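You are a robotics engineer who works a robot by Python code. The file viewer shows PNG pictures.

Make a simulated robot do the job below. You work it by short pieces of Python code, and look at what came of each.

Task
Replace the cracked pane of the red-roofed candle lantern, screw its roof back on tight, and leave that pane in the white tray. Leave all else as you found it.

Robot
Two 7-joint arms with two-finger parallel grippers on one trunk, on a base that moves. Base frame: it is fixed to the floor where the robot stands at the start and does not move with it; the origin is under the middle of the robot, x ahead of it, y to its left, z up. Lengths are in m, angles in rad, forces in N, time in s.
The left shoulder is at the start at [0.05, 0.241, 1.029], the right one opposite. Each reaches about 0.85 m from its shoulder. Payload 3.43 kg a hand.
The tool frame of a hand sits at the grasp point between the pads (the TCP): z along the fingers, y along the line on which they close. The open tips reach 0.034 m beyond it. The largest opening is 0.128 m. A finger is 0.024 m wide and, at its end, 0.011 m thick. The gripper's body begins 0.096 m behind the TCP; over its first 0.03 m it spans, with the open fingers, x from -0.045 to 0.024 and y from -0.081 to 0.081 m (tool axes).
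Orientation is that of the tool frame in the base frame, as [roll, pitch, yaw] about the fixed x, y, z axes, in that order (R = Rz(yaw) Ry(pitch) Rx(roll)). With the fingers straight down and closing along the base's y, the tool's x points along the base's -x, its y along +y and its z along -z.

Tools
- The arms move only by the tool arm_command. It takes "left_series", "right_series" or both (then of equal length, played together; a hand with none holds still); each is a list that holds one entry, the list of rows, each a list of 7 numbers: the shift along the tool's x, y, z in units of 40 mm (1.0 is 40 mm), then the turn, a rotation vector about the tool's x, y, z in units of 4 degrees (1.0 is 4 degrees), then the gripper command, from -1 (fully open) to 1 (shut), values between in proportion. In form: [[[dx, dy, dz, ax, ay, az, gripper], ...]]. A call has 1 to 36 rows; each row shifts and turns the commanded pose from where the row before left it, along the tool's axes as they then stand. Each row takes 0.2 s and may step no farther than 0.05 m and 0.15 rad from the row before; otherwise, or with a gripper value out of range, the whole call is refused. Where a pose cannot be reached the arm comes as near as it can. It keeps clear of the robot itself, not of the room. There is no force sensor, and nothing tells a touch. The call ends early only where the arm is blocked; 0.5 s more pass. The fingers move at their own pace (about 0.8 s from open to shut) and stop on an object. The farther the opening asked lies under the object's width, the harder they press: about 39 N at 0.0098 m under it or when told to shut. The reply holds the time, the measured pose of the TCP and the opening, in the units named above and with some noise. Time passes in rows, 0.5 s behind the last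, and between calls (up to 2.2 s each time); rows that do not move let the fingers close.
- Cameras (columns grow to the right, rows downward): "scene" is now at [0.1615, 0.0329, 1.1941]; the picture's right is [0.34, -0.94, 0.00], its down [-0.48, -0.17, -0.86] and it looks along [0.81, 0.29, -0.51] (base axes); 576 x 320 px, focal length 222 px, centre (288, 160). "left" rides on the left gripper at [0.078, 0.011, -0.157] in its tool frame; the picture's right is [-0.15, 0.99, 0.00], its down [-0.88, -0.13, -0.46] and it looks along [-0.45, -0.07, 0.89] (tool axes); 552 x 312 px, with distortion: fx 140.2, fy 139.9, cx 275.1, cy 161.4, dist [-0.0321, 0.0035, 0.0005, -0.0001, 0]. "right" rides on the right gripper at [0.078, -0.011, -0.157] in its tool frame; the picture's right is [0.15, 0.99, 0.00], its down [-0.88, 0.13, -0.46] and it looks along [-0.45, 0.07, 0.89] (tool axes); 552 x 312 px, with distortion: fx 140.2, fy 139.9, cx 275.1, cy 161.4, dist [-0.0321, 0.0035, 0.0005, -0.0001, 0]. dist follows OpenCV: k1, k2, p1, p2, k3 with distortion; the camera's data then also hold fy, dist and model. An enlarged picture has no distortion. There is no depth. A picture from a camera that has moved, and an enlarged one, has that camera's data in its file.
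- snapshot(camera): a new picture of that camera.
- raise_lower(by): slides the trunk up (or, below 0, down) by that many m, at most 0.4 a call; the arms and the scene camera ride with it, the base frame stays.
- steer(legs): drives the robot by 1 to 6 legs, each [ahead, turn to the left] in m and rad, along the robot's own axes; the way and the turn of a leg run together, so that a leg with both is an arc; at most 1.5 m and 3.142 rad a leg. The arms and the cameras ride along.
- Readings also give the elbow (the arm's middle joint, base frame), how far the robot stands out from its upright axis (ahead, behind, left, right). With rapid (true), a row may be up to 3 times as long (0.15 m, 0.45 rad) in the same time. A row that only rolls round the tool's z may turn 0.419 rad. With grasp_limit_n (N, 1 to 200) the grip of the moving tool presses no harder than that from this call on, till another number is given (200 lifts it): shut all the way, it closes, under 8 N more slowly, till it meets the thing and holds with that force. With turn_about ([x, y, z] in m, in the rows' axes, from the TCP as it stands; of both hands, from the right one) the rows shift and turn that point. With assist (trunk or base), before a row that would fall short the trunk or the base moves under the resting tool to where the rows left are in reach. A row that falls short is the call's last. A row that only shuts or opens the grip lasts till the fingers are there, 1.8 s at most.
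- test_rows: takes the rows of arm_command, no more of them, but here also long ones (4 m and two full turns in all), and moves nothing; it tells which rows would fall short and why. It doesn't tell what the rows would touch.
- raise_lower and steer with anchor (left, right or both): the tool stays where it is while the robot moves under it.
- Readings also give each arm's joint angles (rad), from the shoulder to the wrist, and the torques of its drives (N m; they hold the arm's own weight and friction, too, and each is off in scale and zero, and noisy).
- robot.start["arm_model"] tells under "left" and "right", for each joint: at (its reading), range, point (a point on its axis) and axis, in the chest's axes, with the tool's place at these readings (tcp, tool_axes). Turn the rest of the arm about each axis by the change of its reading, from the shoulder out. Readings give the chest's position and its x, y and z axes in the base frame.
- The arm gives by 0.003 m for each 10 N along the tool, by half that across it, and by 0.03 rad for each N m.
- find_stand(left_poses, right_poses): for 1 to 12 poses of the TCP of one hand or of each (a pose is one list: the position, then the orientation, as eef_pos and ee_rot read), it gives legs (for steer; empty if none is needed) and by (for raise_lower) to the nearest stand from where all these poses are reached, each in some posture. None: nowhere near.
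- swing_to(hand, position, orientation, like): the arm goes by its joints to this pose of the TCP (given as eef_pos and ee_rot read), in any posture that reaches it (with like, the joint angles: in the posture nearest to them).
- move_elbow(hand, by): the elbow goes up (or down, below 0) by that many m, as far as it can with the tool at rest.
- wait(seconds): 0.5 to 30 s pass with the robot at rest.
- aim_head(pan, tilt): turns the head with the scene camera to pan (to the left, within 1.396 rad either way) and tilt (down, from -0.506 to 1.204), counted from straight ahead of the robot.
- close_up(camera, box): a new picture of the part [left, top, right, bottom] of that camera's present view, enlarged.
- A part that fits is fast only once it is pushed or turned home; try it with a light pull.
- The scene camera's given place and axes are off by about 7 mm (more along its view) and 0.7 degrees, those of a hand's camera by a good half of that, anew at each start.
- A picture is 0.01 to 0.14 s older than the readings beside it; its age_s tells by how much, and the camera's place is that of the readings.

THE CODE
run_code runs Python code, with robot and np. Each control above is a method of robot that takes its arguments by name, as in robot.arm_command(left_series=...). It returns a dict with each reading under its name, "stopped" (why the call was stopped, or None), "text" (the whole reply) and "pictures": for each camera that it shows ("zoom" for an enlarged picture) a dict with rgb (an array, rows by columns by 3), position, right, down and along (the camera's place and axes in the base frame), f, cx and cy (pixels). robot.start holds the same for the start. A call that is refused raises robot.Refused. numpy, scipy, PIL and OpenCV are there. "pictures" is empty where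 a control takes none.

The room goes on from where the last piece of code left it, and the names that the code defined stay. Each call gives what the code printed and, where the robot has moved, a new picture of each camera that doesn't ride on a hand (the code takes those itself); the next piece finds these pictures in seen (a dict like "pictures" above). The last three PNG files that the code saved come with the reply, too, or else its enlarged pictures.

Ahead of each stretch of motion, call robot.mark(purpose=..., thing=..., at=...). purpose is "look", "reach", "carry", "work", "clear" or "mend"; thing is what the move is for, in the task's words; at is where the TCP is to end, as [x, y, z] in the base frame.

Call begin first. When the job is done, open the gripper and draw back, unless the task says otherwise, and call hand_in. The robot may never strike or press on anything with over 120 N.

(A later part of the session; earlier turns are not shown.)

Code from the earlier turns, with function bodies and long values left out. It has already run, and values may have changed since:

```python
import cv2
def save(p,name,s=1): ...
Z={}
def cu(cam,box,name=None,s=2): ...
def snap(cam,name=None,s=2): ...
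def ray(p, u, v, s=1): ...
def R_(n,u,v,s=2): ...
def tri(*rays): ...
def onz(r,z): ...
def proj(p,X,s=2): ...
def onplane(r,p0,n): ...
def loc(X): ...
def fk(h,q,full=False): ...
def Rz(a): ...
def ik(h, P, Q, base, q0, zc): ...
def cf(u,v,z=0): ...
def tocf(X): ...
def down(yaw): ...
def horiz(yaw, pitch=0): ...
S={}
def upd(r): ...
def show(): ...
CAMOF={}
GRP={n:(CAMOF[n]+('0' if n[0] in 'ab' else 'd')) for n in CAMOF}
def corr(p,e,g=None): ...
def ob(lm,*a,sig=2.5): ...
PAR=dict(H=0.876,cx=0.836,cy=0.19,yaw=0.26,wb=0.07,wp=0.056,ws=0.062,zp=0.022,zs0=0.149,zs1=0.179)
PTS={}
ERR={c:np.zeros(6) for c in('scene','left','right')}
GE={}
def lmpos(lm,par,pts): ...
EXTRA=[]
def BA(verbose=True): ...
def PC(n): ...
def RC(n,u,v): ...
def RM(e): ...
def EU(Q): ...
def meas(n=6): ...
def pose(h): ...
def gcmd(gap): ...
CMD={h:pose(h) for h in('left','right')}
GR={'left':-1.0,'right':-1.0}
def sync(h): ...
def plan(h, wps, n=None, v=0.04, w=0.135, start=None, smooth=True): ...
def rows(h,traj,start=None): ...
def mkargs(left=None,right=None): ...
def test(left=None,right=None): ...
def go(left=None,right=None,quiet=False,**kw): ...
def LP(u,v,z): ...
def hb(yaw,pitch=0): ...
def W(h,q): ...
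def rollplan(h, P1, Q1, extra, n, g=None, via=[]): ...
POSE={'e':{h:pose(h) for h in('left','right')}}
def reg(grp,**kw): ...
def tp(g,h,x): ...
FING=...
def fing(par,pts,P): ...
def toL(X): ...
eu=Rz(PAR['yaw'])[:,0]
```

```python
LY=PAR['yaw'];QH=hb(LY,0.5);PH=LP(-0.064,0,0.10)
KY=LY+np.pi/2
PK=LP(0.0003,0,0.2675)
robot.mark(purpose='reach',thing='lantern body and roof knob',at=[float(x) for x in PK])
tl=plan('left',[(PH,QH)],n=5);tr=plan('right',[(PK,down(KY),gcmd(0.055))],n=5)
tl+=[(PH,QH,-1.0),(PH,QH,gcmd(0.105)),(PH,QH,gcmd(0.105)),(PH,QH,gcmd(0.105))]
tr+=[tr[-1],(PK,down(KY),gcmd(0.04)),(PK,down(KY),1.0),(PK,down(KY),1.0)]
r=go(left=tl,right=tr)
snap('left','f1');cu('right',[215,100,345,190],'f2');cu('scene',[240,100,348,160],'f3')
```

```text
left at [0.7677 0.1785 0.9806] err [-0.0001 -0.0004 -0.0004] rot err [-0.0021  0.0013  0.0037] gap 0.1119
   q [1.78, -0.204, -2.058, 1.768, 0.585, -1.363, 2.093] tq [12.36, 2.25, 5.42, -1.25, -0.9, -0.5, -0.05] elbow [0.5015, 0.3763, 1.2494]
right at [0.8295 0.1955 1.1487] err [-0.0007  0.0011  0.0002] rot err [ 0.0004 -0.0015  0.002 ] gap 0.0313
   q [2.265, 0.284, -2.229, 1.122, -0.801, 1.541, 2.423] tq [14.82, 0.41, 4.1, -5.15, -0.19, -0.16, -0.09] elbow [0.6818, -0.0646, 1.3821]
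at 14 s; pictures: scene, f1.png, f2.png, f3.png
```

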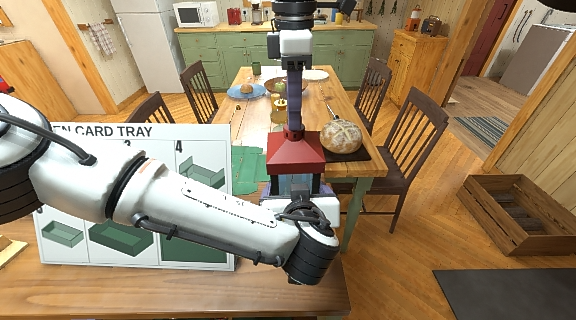

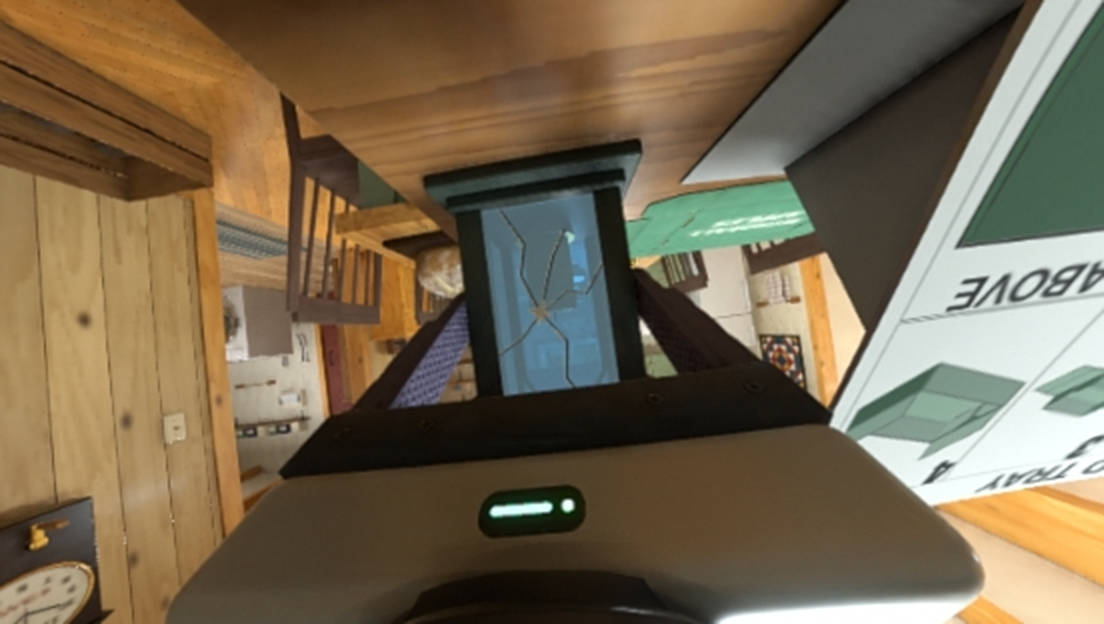

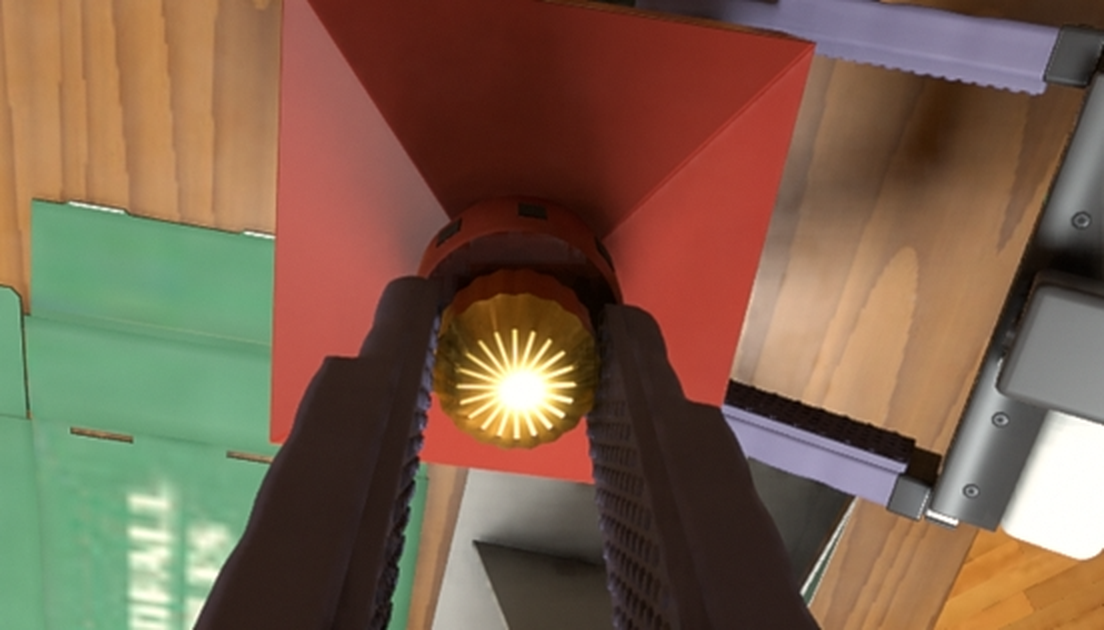

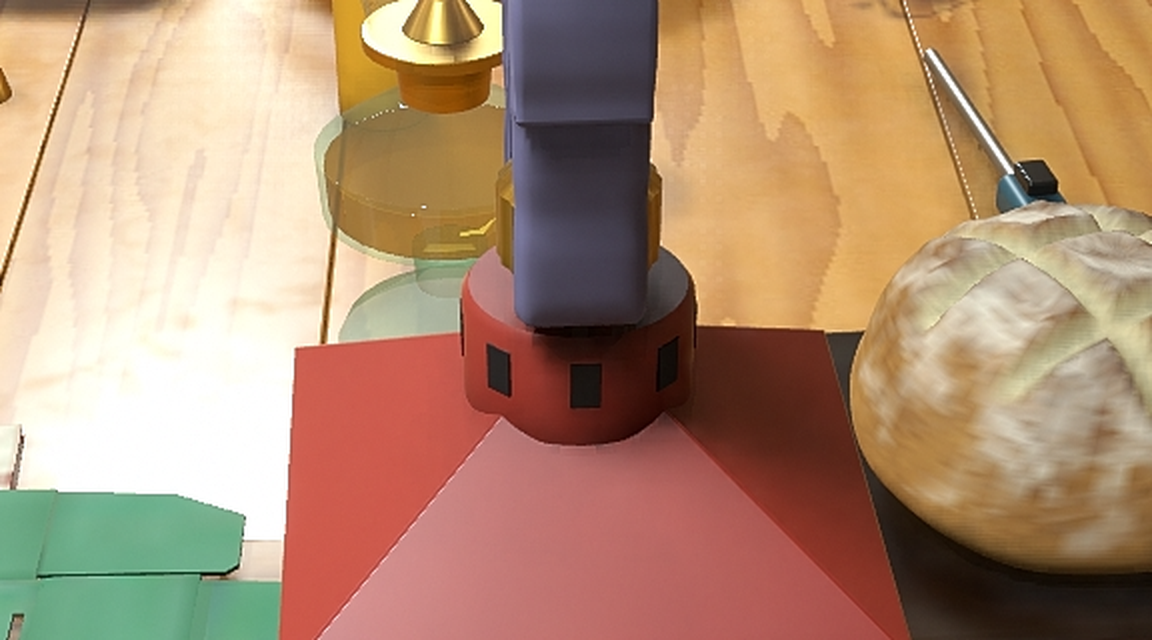

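```python
def roll(h,steps,dz=0.0,g=None):
    # steps: list of roll angles about tool z; dz total rise
    P,Q=CMD[h];out=[];tot=sum(abs(s) for s in steps);a=0;c=0
    for s in steps:
        a+=s;c+=abs(s);out.append((P+[0,0,dz*c/tot],Q@Rz(a),GR[h] if g is None else g))
    return out
robot.mark(purpose='work',thing='roof knob (unscrew)',at=[float(x) for x in PK])
r=go(right=roll('right',[-0.1,-0.2,-0.3,-0.35,-0.35,-0.27]))
print(S['left_eef_pos'],S['left_ee_rot'],S['left_joint torques'])
cu('right',[215,100,345,190],'g2');cu('scene',[240,100,348,160],'g3')
```

```text
right at [0.829  0.1932 1.1503] err [-0.0012 -0.0012  0.0018] rot err [-0.0011  0.0069  0.004 ] gap 0.0313
   q [2.14, 0.351, -1.969, 1.112, -1.014, 1.66, 0.932] tq [15.37, 0.52, 5.13, -5.09, -1.02, -1.78, -0.08] elbow [0.6986, -0.0722, 1.3493]
[0.7678, 0.1785, 0.9807] [-3.138, 1.069, -2.891] [12.75, 1.59, 5.81, -0.62, -1.02, -0.36, -0.01]
at 16 s; pictures: scene, g2.png, g3.png
```

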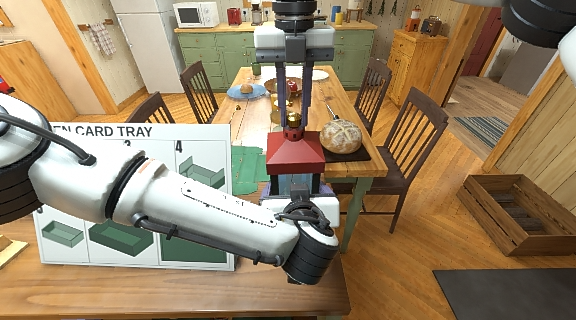

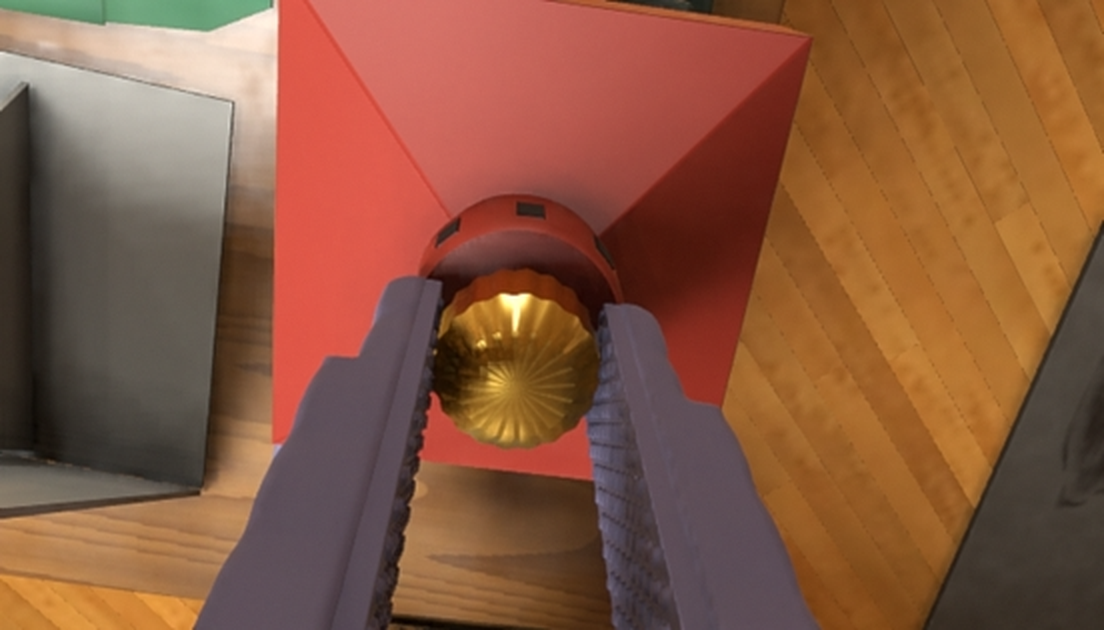

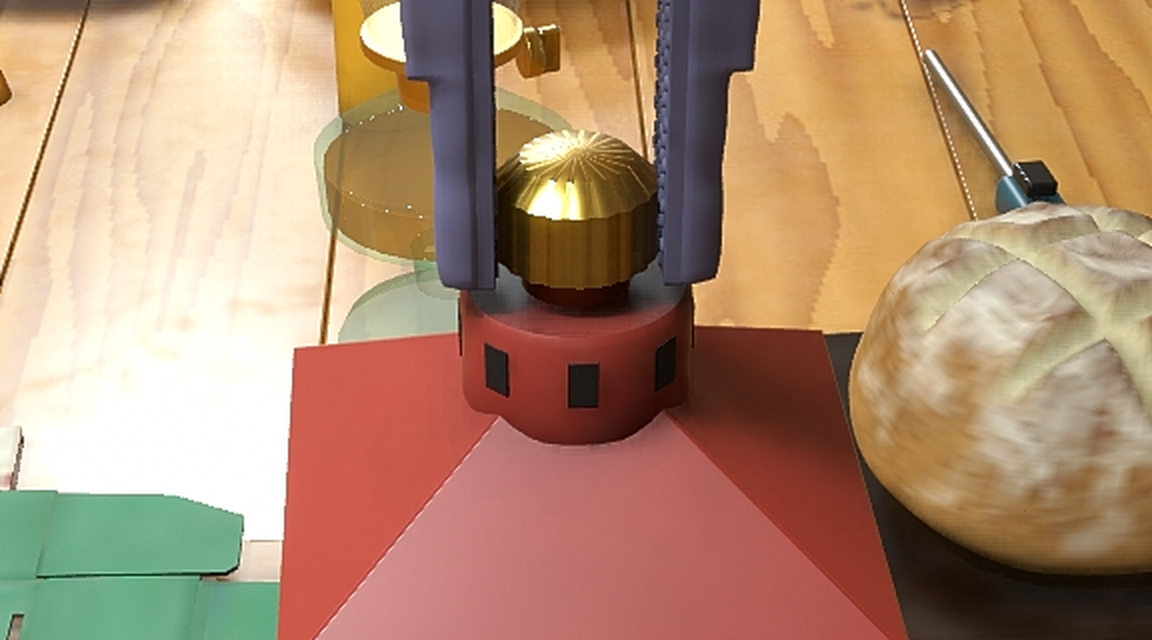

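```python
TURN=1.57
st=[-0.2]+[-0.4]*8+[-0.2,-0.12]
t=roll('right',st,dz=0.0005)
test(right=t)
r=go(right=t);TURN+=-sum(st)
print(TURN,S['left_eef_pos'],S['left_ee_rot'],S['left_joint torques'])
cu('right',[215,100,345,190],'g2');cu('scene',[240,100,348,160],'g3')
```

```text
right_series 11 max step 5.376344086038821e-05 0.4000000000000001
every row is in reach
right at [0.8298 0.1945 1.1506] err [-0.0004  0.0001  0.0016] rot err [-0.0004 -0.0018  0.0022] gap 0.0313
   q [1.962, 0.387, -1.62, 1.112, -1.286, 1.82, -2.716] tq [14.72, -0.85, 5.03, -2.06, -0.51, -0.87, -0.08] elbow [0.722, -0.0765, 1.3071]
5.29 [0.7677, 0.1785, 0.9806] [-3.138, 1.069, -2.891] [12.66, 1.6, 5.78, -0.62, -0.95, -0.38, -0.01]
at 19 s; pictures: scene, g2.png, g3.png
```

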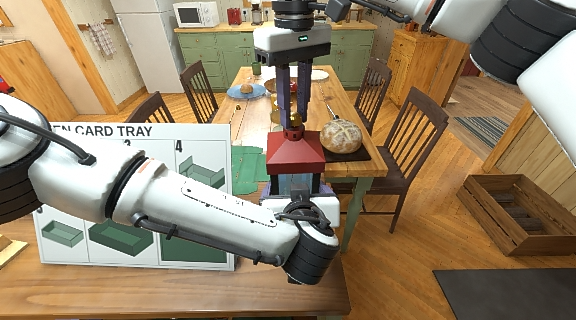

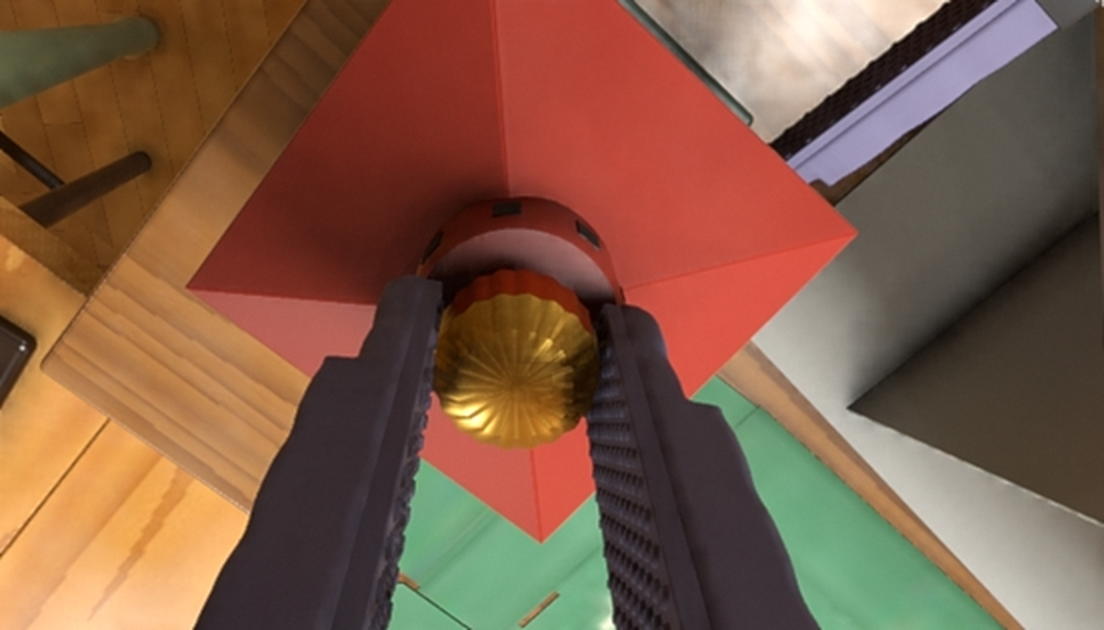

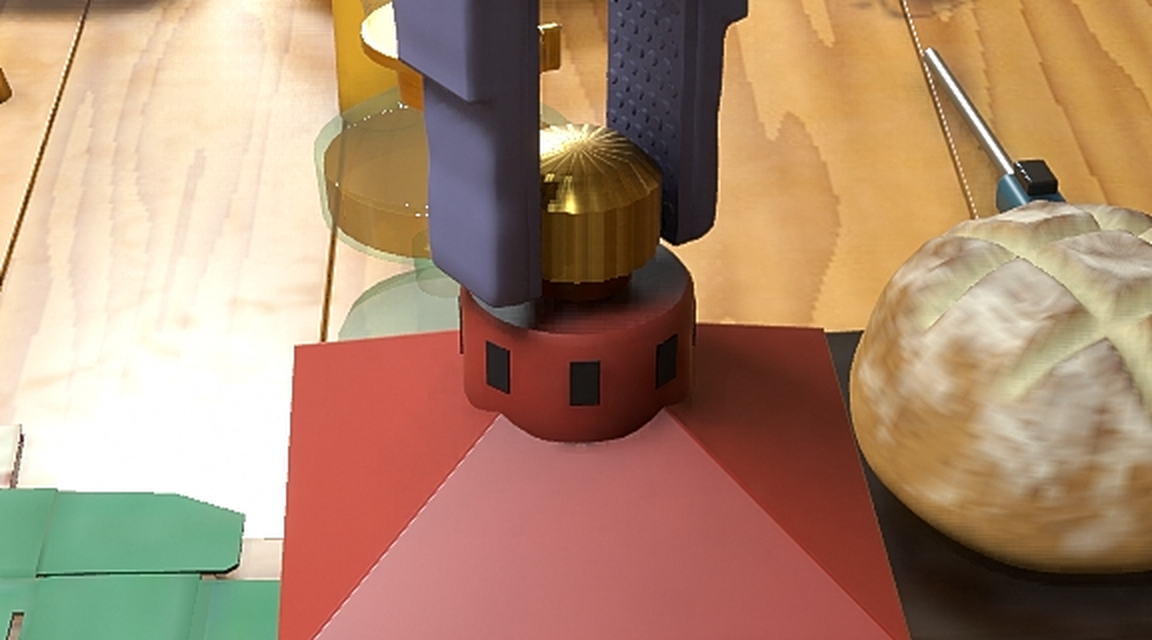

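```python
def steps(total,mx=0.41):
    n=int(np.ceil((abs(total)-mx)/mx));s=abs(total)/(n+1)
    return list(np.sign(total)*np.array([s/2]+[s]*n+[s/2]))
def stroke(amount,z0,dz,back=None,gopen=0.046):
    h='right';P,Q=CMD[h];back=-amount if back is None else back
    P0=np.array([PK[0],PK[1],z0]);t=[(P,Q,gcmd(gopen)),(P0,Q,gcmd(gopen))];a=0
    for s in steps(back): a+=s;t.append((P0,Q@Rz(a),gcmd(gopen)))
    t.append((P0,Q@Rz(a),1.0));c=0
    for s in steps(amount): a+=s;c+=abs(s);t.append((P0+[0,0,dz*c/abs(amount)],Q@Rz(a),1.0))
    return t
t=stroke(-5.4,1.149,0.003);print(len(t))
r=go(right=t);TURN+=5.4
print(TURN,S['left_eef_pos'],S['left_ee_rot'],S['left_joint torques'])
cu('right',[215,100,345,190],'g2');cu('scene',[240,100,348,160],'g3')
```

```text
33
right at [0.8302 0.195  1.1508] err [-0.      0.0006 -0.0012] rot err [-0.001  -0.0026  0.0022] gap 0.0308
   q [1.958, 0.386, -1.611, 1.11, -1.293, 1.826, -2.714] tq [17.5, -0.49, 6.92, -2.24, -0.05, -0.46, -0.07] elbow [0.7213, -0.0736, 1.3066]
10.690000000000001 [0.7678, 0.1785, 0.9806] [-3.138, 1.069, -2.891] [12.3, 2.2, 5.57, -0.85, -0.92, -0.18, -0.05]
at 27 s; pictures: scene, g2.png, g3.png
```

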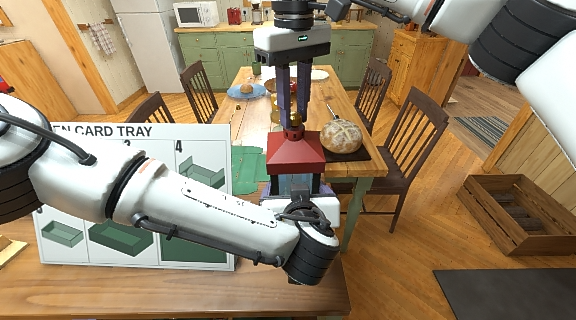

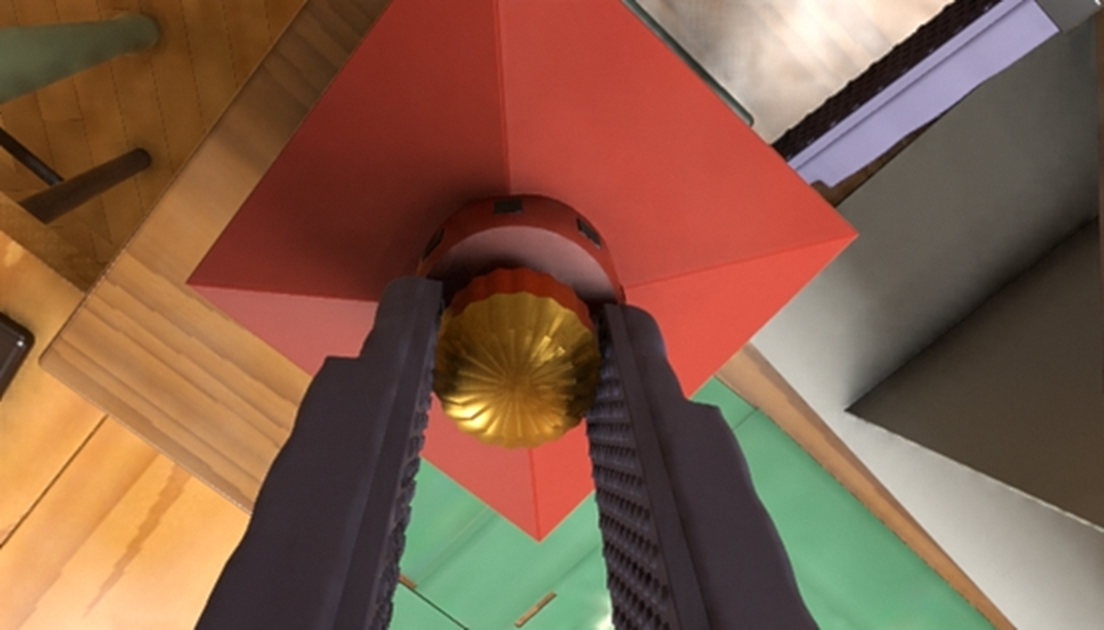

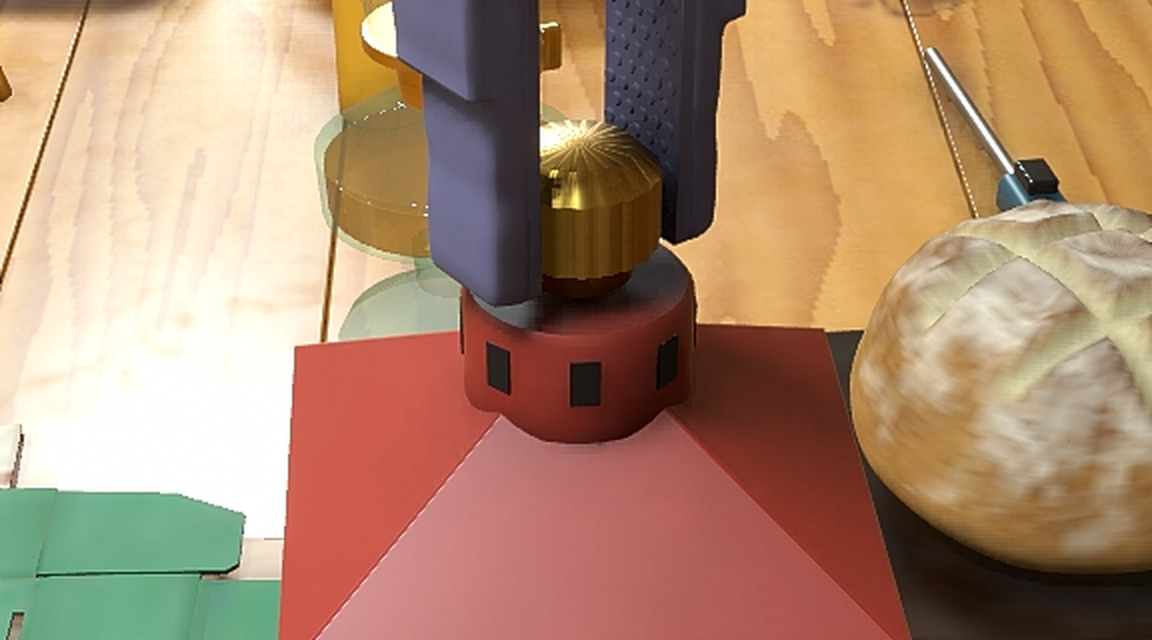

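```python
t=stroke(-5.4,1.150,0.0035)
r=go(right=t);TURN+=5.4
print(TURN,S['left_eef_pos'],S['left_ee_rot'],S['left_joint torques'])
cu('scene',[240,100,348,160],'g3')
```

```text
right at [0.8307 0.1951 1.152 ] err [ 0.0005  0.0007 -0.0015] rot err [-0.004   0.0045  0.0032] gap 0.0304
   q [1.944, 0.384, -1.585, 1.101, -1.311, 1.841, -2.716] tq [19.37, 0.3, 7.51, -2.71, -0.44, -0.05, -0.09] elbow [0.7205, -0.0713, 1.3054]
16.090000000000003 [0.7678, 0.1785, 0.9806] [-3.137, 1.072, -2.892] [12.09, 1.93, 5.24, -1.28, -0.87, -0.46, -0.04]
at 35 s; pictures: scene, g3.png
```

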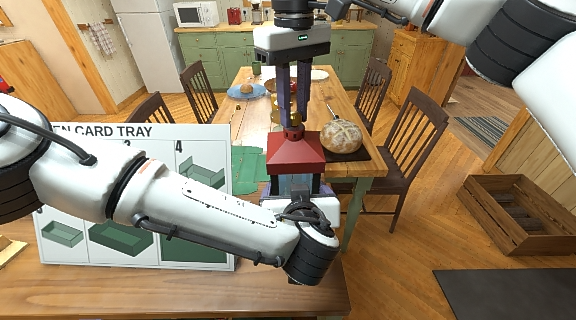

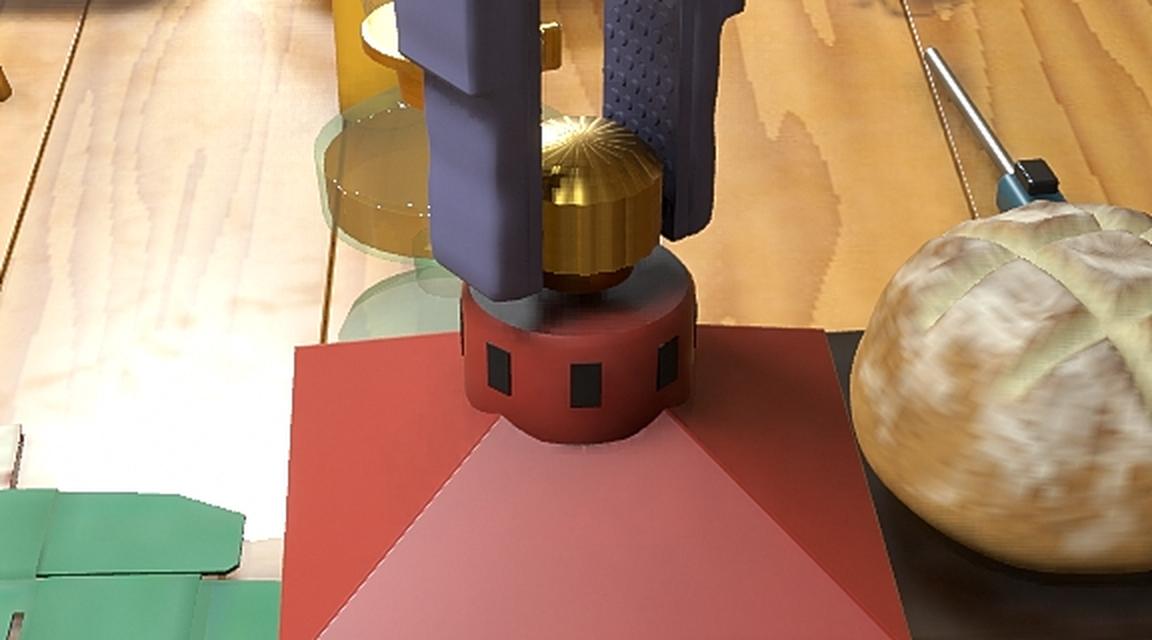

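```python
t=stroke(-5.4,1.1512,0.0035)
r=go(right=t);TURN+=5.4
print(TURN,S['left_eef_pos'],S['left_ee_rot'],S['left_joint torques'])
cu('scene',[240,100,348,160],'g3')
```

```text
right at [0.8306 0.1956 1.1538] err [ 0.0004  0.0012 -0.0009] rot err [-0.0003  0.0011  0.0062] gap 0.0304
   q [1.953, 0.386, -1.587, 1.105, -1.307, 1.84, -2.717] tq [18.24, 0.18, 6.99, -2.42, -0.34, -0.13, -0.04] elbow [0.7195, -0.073, 1.3044]
21.490000000000002 [0.7679, 0.1785, 0.9806] [-3.137, 1.072, -2.892] [11.94, 1.99, 5.19, -1.19, -0.85, -0.38, -0.03]
at 44 s; pictures: scene, g3.png
```

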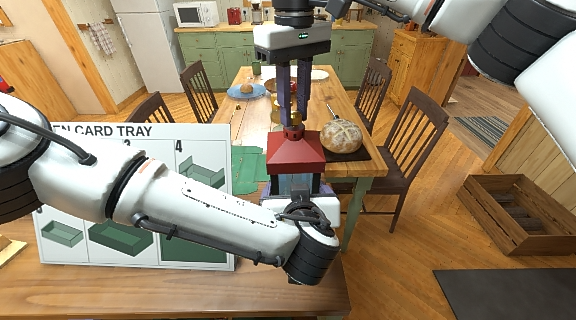

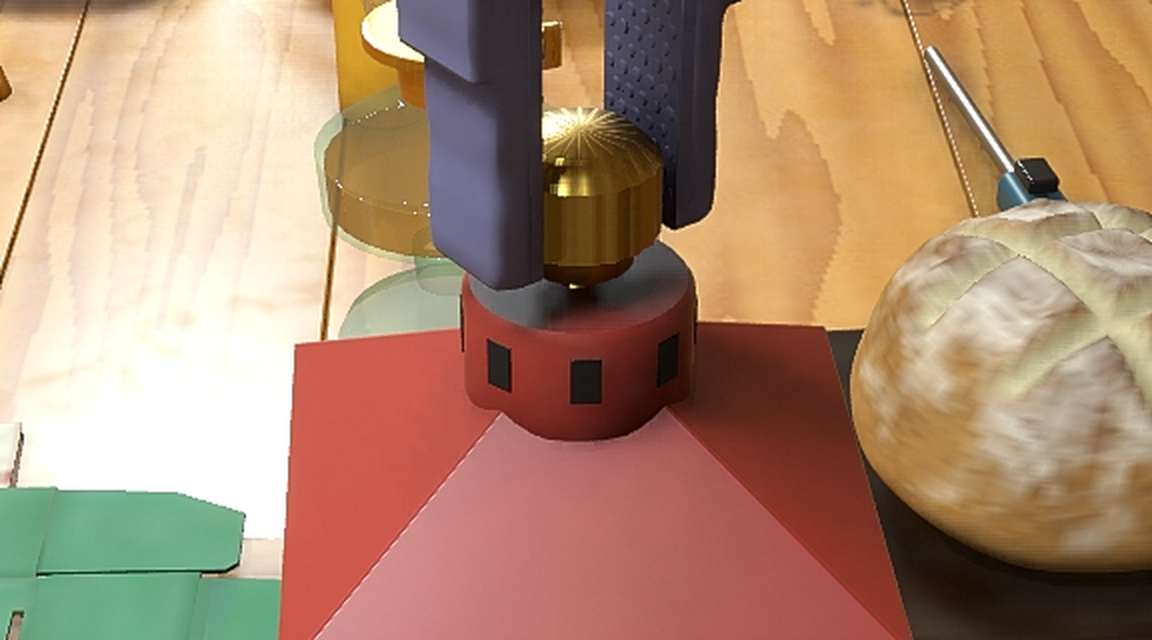

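```python
cu('scene',[240,165,348,225],'g4');snap('left','g5')
a=Z['f1']['rgb'].astype(float);b2=Z['g5']['rgb'].astype(float)
print(cv2.phaseCorrelate(a[70:190,215:320].mean(2),b2[70:190,215:320].mean(2)),cv2.phaseCorrelate(a[20:150,0:150].mean(2),b2[20:150,0:150].mean(2)))
cu('scene',[276,112,312,148],'g6')
```

```text
((-0.07216235744943589, -0.06426630445786685), 0.9883203375775875) ((-0.4002185690947613, 0.3128516661451215), 0.9433936802857977)
at 44 s; pictures: g4.png, g5.png, g6.png
```

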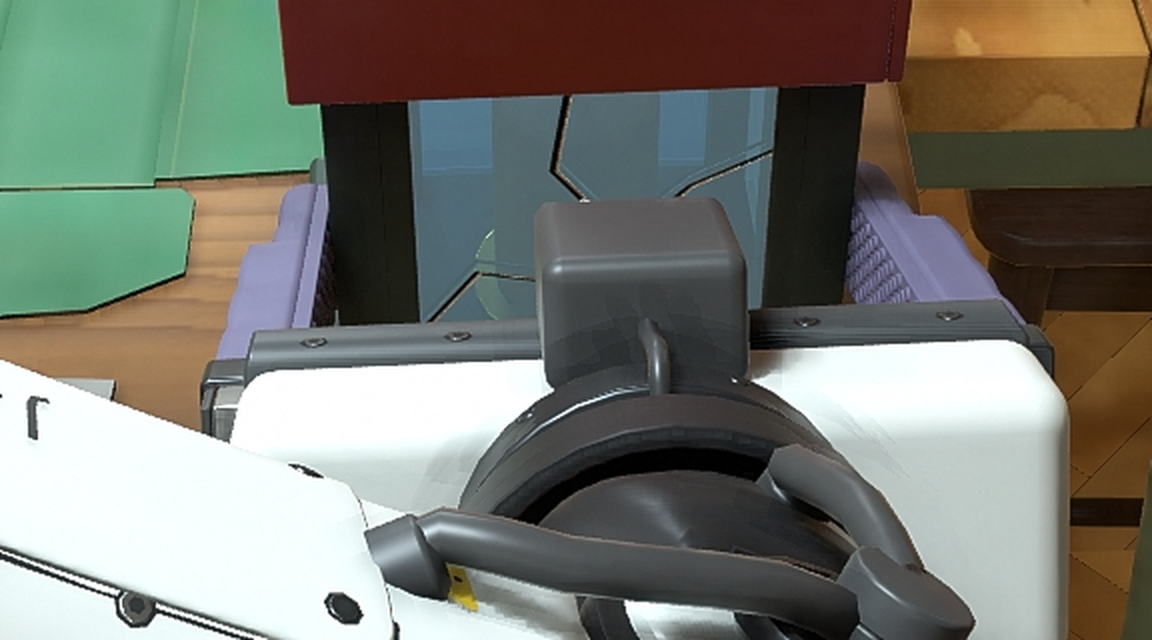

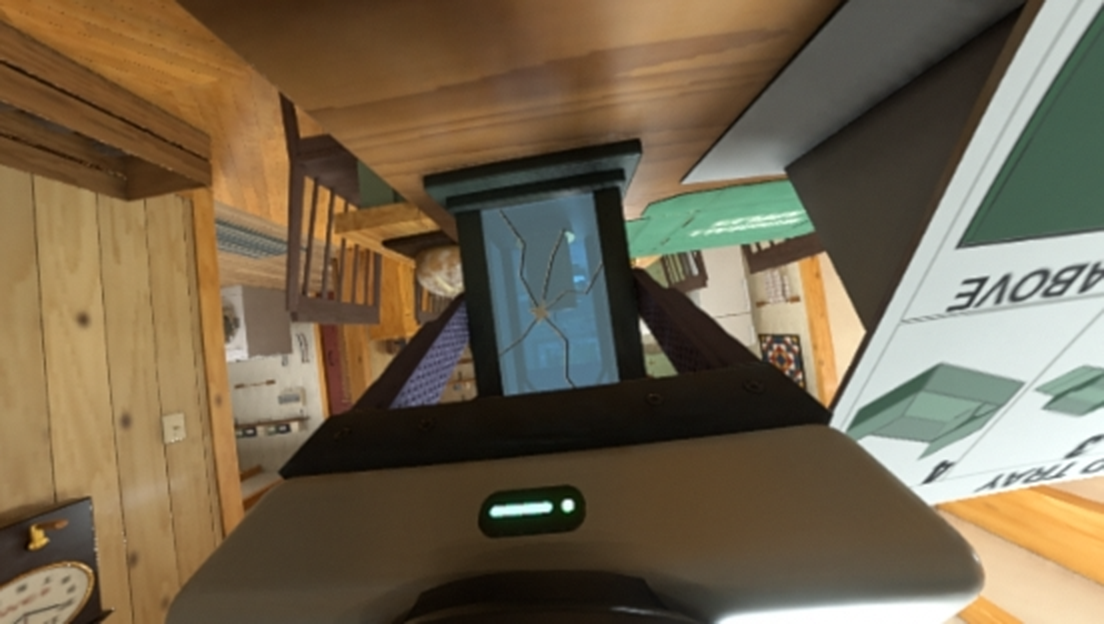

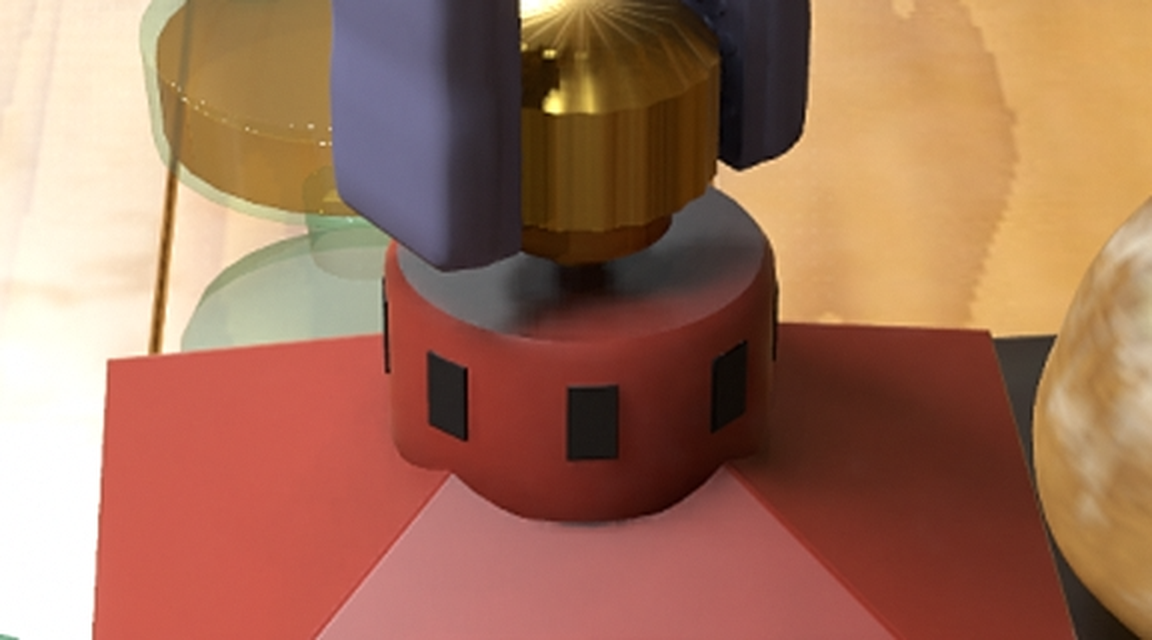

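```python
P,Q=CMD['right']
r=go(right=[(P+[0,0,0.003],Q,1.0)])
print(S['left_eef_pos'],S['left_ee_rot'],S['left_joint torques'])
cu('scene',[240,165,348,225],'g4');cu('scene',[240,100,348,160],'g3')
```

```text
right at [0.8306 0.1956 1.1538] err [ 0.0004  0.0012 -0.0039] rot err [-0.0011  0.0018  0.0062] gap 0.0304
   q [1.953, 0.384, -1.587, 1.103, -1.307, 1.841, -2.719] tq [22.58, 0.87, 8.41, -3.11, -0.38, -0.12, -0.02] elbow [0.7218, -0.0742, 1.3064]
[0.7679, 0.1785, 0.9806] [-3.137, 1.072, -2.892] [12.26, 2.61, 5.22, -0.9, -0.67, -0.32, -0.01]
at 44 s; pictures: scene, g4.png, g3.png
```

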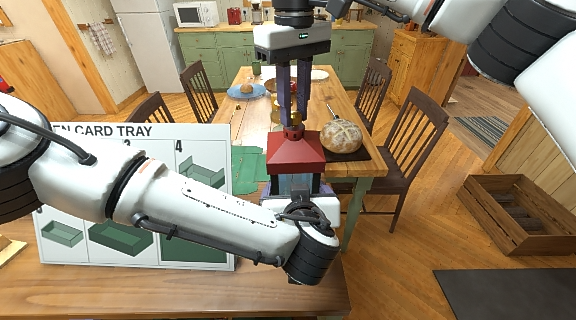

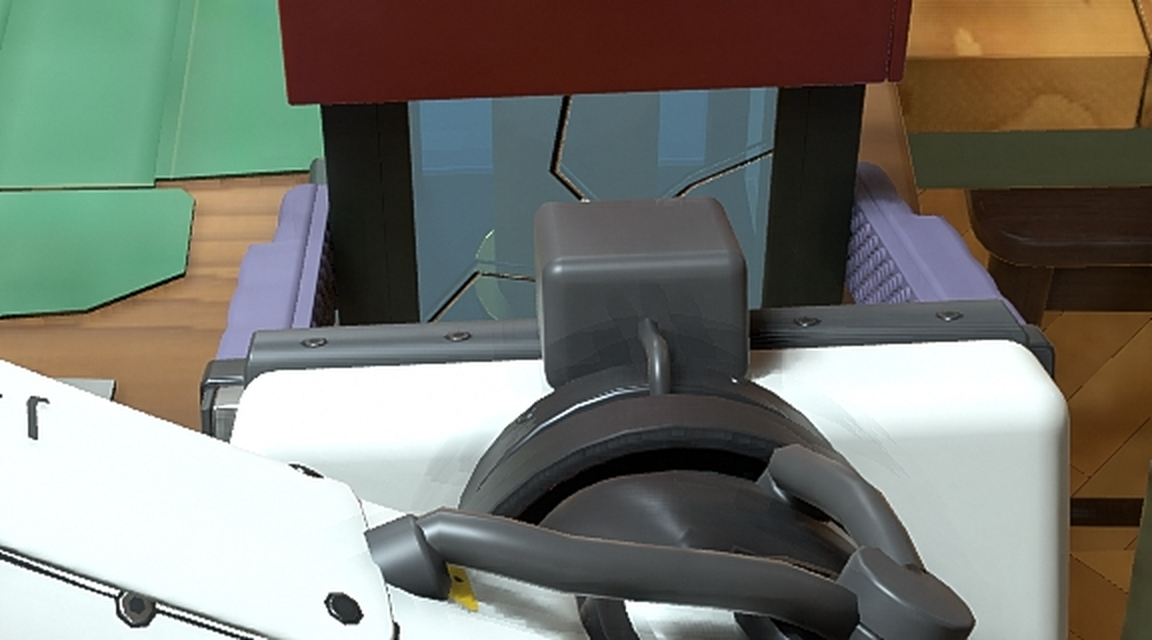

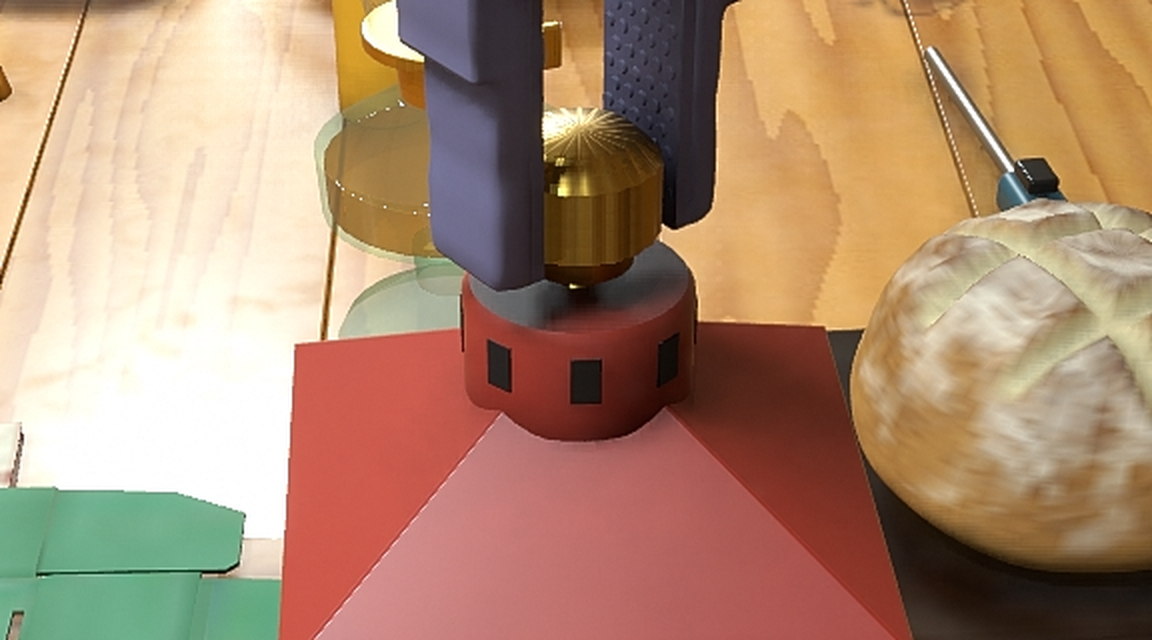

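```python
t=stroke(-5.4,1.1525,0.004)
t[0]=(t[1][0],t[0][1],t[0][2])
r=go(right=t);TURN+=5.4
print(TURN,S['left_eef_pos'],S['left_ee_rot'],S['left_joint torques'])
cu('scene',[240,100,348,160],'g3')
```

```text
right at [0.8312 0.1946 1.1581] err [0.001  0.0002 0.0016] rot err [-0.0011  0.0002  0.0062] gap 0.0304
   q [1.963, 0.379, -1.595, 1.091, -1.299, 1.843, -2.726] tq [15.98, -0.25, 5.63, -1.73, 0.0, 0.06, -0.05] elbow [0.7222, -0.0704, 1.3054]
26.89 [0.7679, 0.1785, 0.9806] [-3.139, 1.072, -2.892] [11.97, 2.1, 5.3, -1.05, -0.81, -0.33, -0.04]
at 52 s; pictures: scene, g3.png
```

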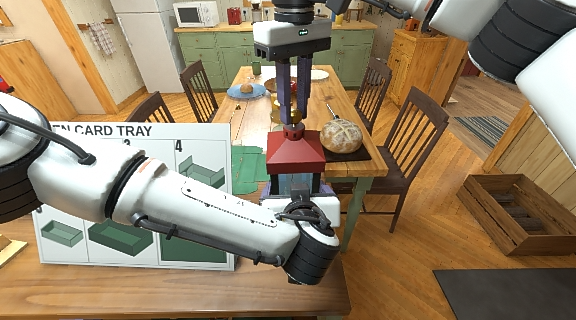

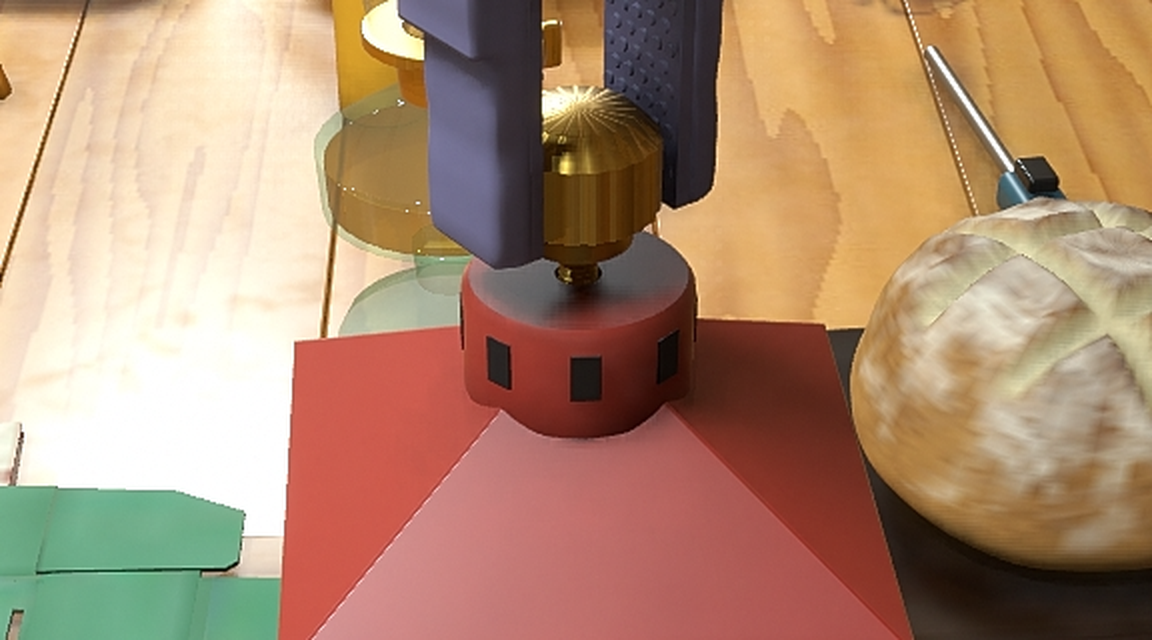

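```python
FREE=pose('right');QK=CMD['right'][1].copy()
P,Q=CMD['right']
robot.mark(purpose='carry',thing='roof knob',at=[float(x) for x in P+[0,0,0.035]])
r=go(right=plan('right',[(P+[0,0,0.035],Q)],n=4))
cu('scene',[240,95,348,155],'h1');cu('right',[215,100,345,190],'h2')
```

```text
right at [0.8321 0.1948 1.1927] err [0.0019 0.0004 0.0012] rot err [ 0.0011 -0.0032  0.0042] gap 0.0304
   q [2.014, 0.332, -1.578, 0.986, -1.288, 1.911, -2.766] tq [15.64, 0.77, 4.85, -1.11, 0.02, -0.02, 0.04] elbow [0.7118, -0.0612, 1.3243]
at 53 s; pictures: scene, h1.png, h2.png
```

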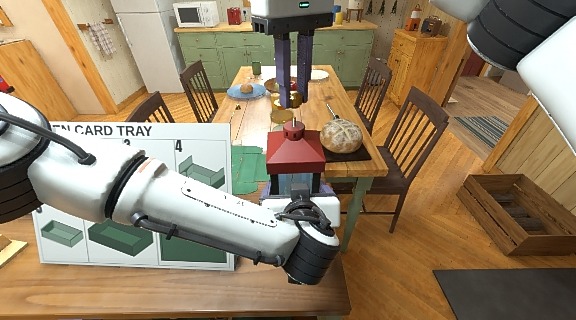

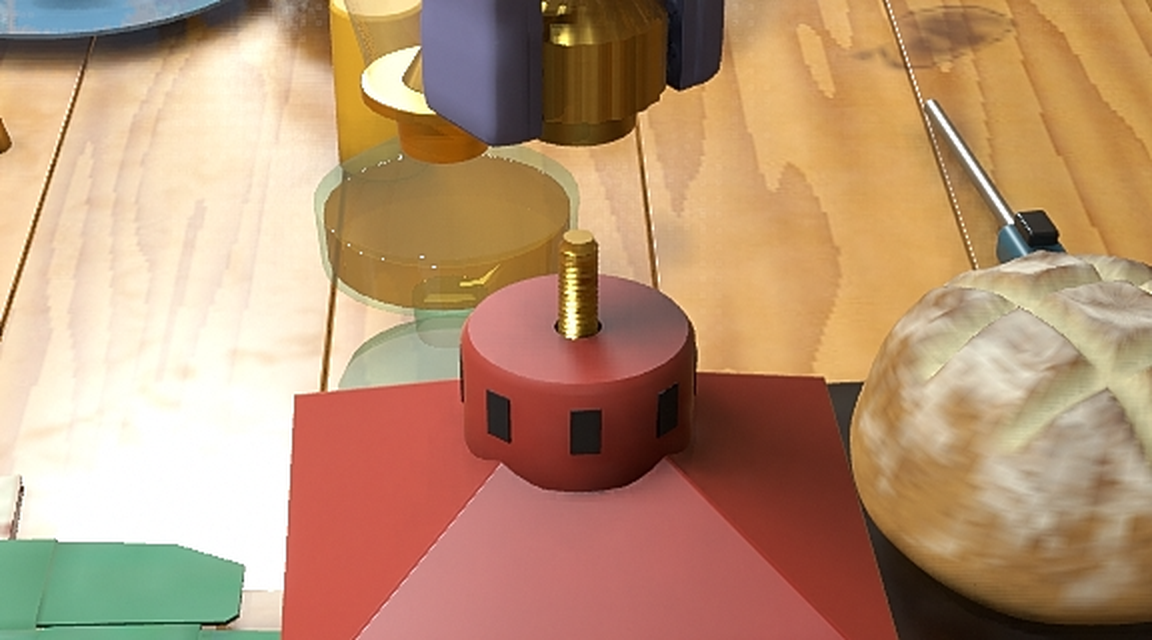

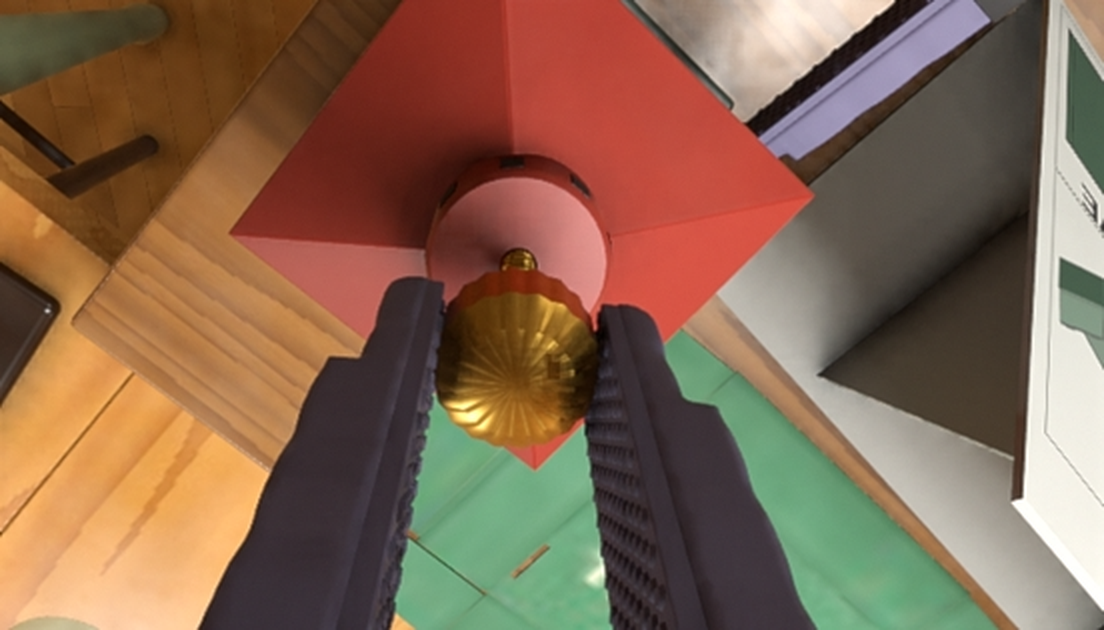

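```python
print('stud top',toL(onplane(RC('d1',579,237-(160*0)) if False else ray(corr(Z['h1'],ERR['scene'],GE['scenee']),579,237,2),LP(0,0,0),eu)), 'hole',toL(onplane(ray(corr(Z['h1'],ERR['scene'],GE['scenee']),578,326,2),LP(0,0,0),eu)))
sync('left');sync('right')
QC=hb(LY,0.1);PCH=LP(0,0,0.2205)-QC[:,2]*0.021
tl=plan('left',[(CMD['left'][0],None,-1.0)],n=1)*2
GR['left']=-1.0
tl+=plan('left',[(LP(-0.108,0,0.122),hb(LY,0.47),-1.0),(LP(-0.112,0,0.185),hb(LY,0.33),-0.9),(LP(-0.085,0,0.232),hb(LY,0.2),gcmd(0.08)),(PCH,QC,gcmd(0.07))],n=11)
tr=plan('right',[(cf(0.2,-0.03,1.195),QK@Rz(0.35)),(cf(0.1,-0.13,1.17),QK@Rz(0.9))],n=10)
test(left=tl,right=tr)
print(EU(QK))
```

```text
stud top [-0.      0.      0.2493] hole [0.     0.0001 0.2296]
left_series 13 max step 0.02740552866280216 0.0555138748597163
right_series 13 max step 0.03628398666920157 0.11661101583951144
every row is in reach
[ 3.1416  0.     -2.3202]
at 53 s; pictures: scene
```

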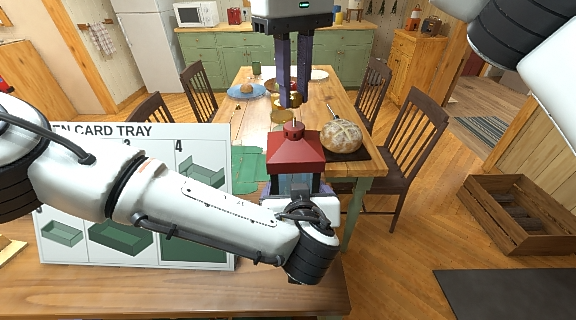

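```python
def roofz(u,v):
    m=max(abs(u),abs(v))
    if m>0.0625: return None
    if np.hypot(u,v)<0.0235: return 0.2295
    return 0.1785+(0.062-m)*(0.0275/0.039)
ok=True
for P,Q,g in tl:
    gap=(1-g)*0.064;cl=[]
    for sx in(-1,1):
        for z in(0.034,0.02,0):
            x=toL(P+Q@[.012*sx,gap/2,z]);rz=roofz(x[0],min(abs(x[1]),0.06))
            if rz and x[2]>0.14: cl.append(x[2]-rz)
    print(toL(P+Q[:,2]*.034),round(gap,3),np.round(min(cl),4) if cl else None)
    if cl and min(cl)<0.005: ok=False
if ok:
    robot.mark(purpose='reach',thing='red roof (by its chimney)',at=[float(x) for x in PCH])
    r=go(left=tl,right=tr)
    cu('scene',[240,95,348,155],'i1');snap('left','i2');snap('right','i3')
```

```text
[-0.0342 -0.0003  0.0834] 0.128 None
[-0.0342 -0.0003  0.0834] 0.128 None
[-0.0484 -0.0002  0.0869] 0.128 None
[-0.0715 -0.      0.0978] 0.128 None
[-0.0784  0.      0.1133] 0.127 None
[-0.0797  0.      0.1379] 0.125 None
[-0.08    0.      0.1652] 0.122 None
[-0.0764 -0.      0.191 ] 0.11 None
[-0.063 -0.     0.217] 0.092 0.0489
[-0.0468  0.      0.2256] 0.079 0.0262
[-0.0265  0.      0.2259] 0.075 0.0184
[-0.0012  0.      0.2228] 0.072 0.014
[ 0.0129 -0.      0.2192] 0.07 0.0097
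left at [0.8095 0.1889 1.1043] err [-0.0001 -0.0004  0.0008] rot err [0.0012 0.0042 0.0023] gap 0.0705
   q [1.923, -0.218, -2.061, 1.745, 0.361, -1.48, 2.157] tq [12.84, 3.97, 5.18, -2.25, -0.95, -0.64, -0.07] elbow [0.4903, 0.3687, 1.292]
right at [ 0.7089 -0.0658  1.1699] err [-0.0035 -0.0001 -0.0001] rot err [-0.0006  0.     -0.001 ] gap 0.0304
   q [2.391, 1.246, -1.749, 2.054, -1.038, 1.972, -1.667] tq [7.36, -6.0, 5.1, -2.65, 0.07, -0.01, -0.04] elbow [0.6461, -0.328, 1.2809]
at 57 s; pictures: scene, i1.png, i2.png, i3.png
```

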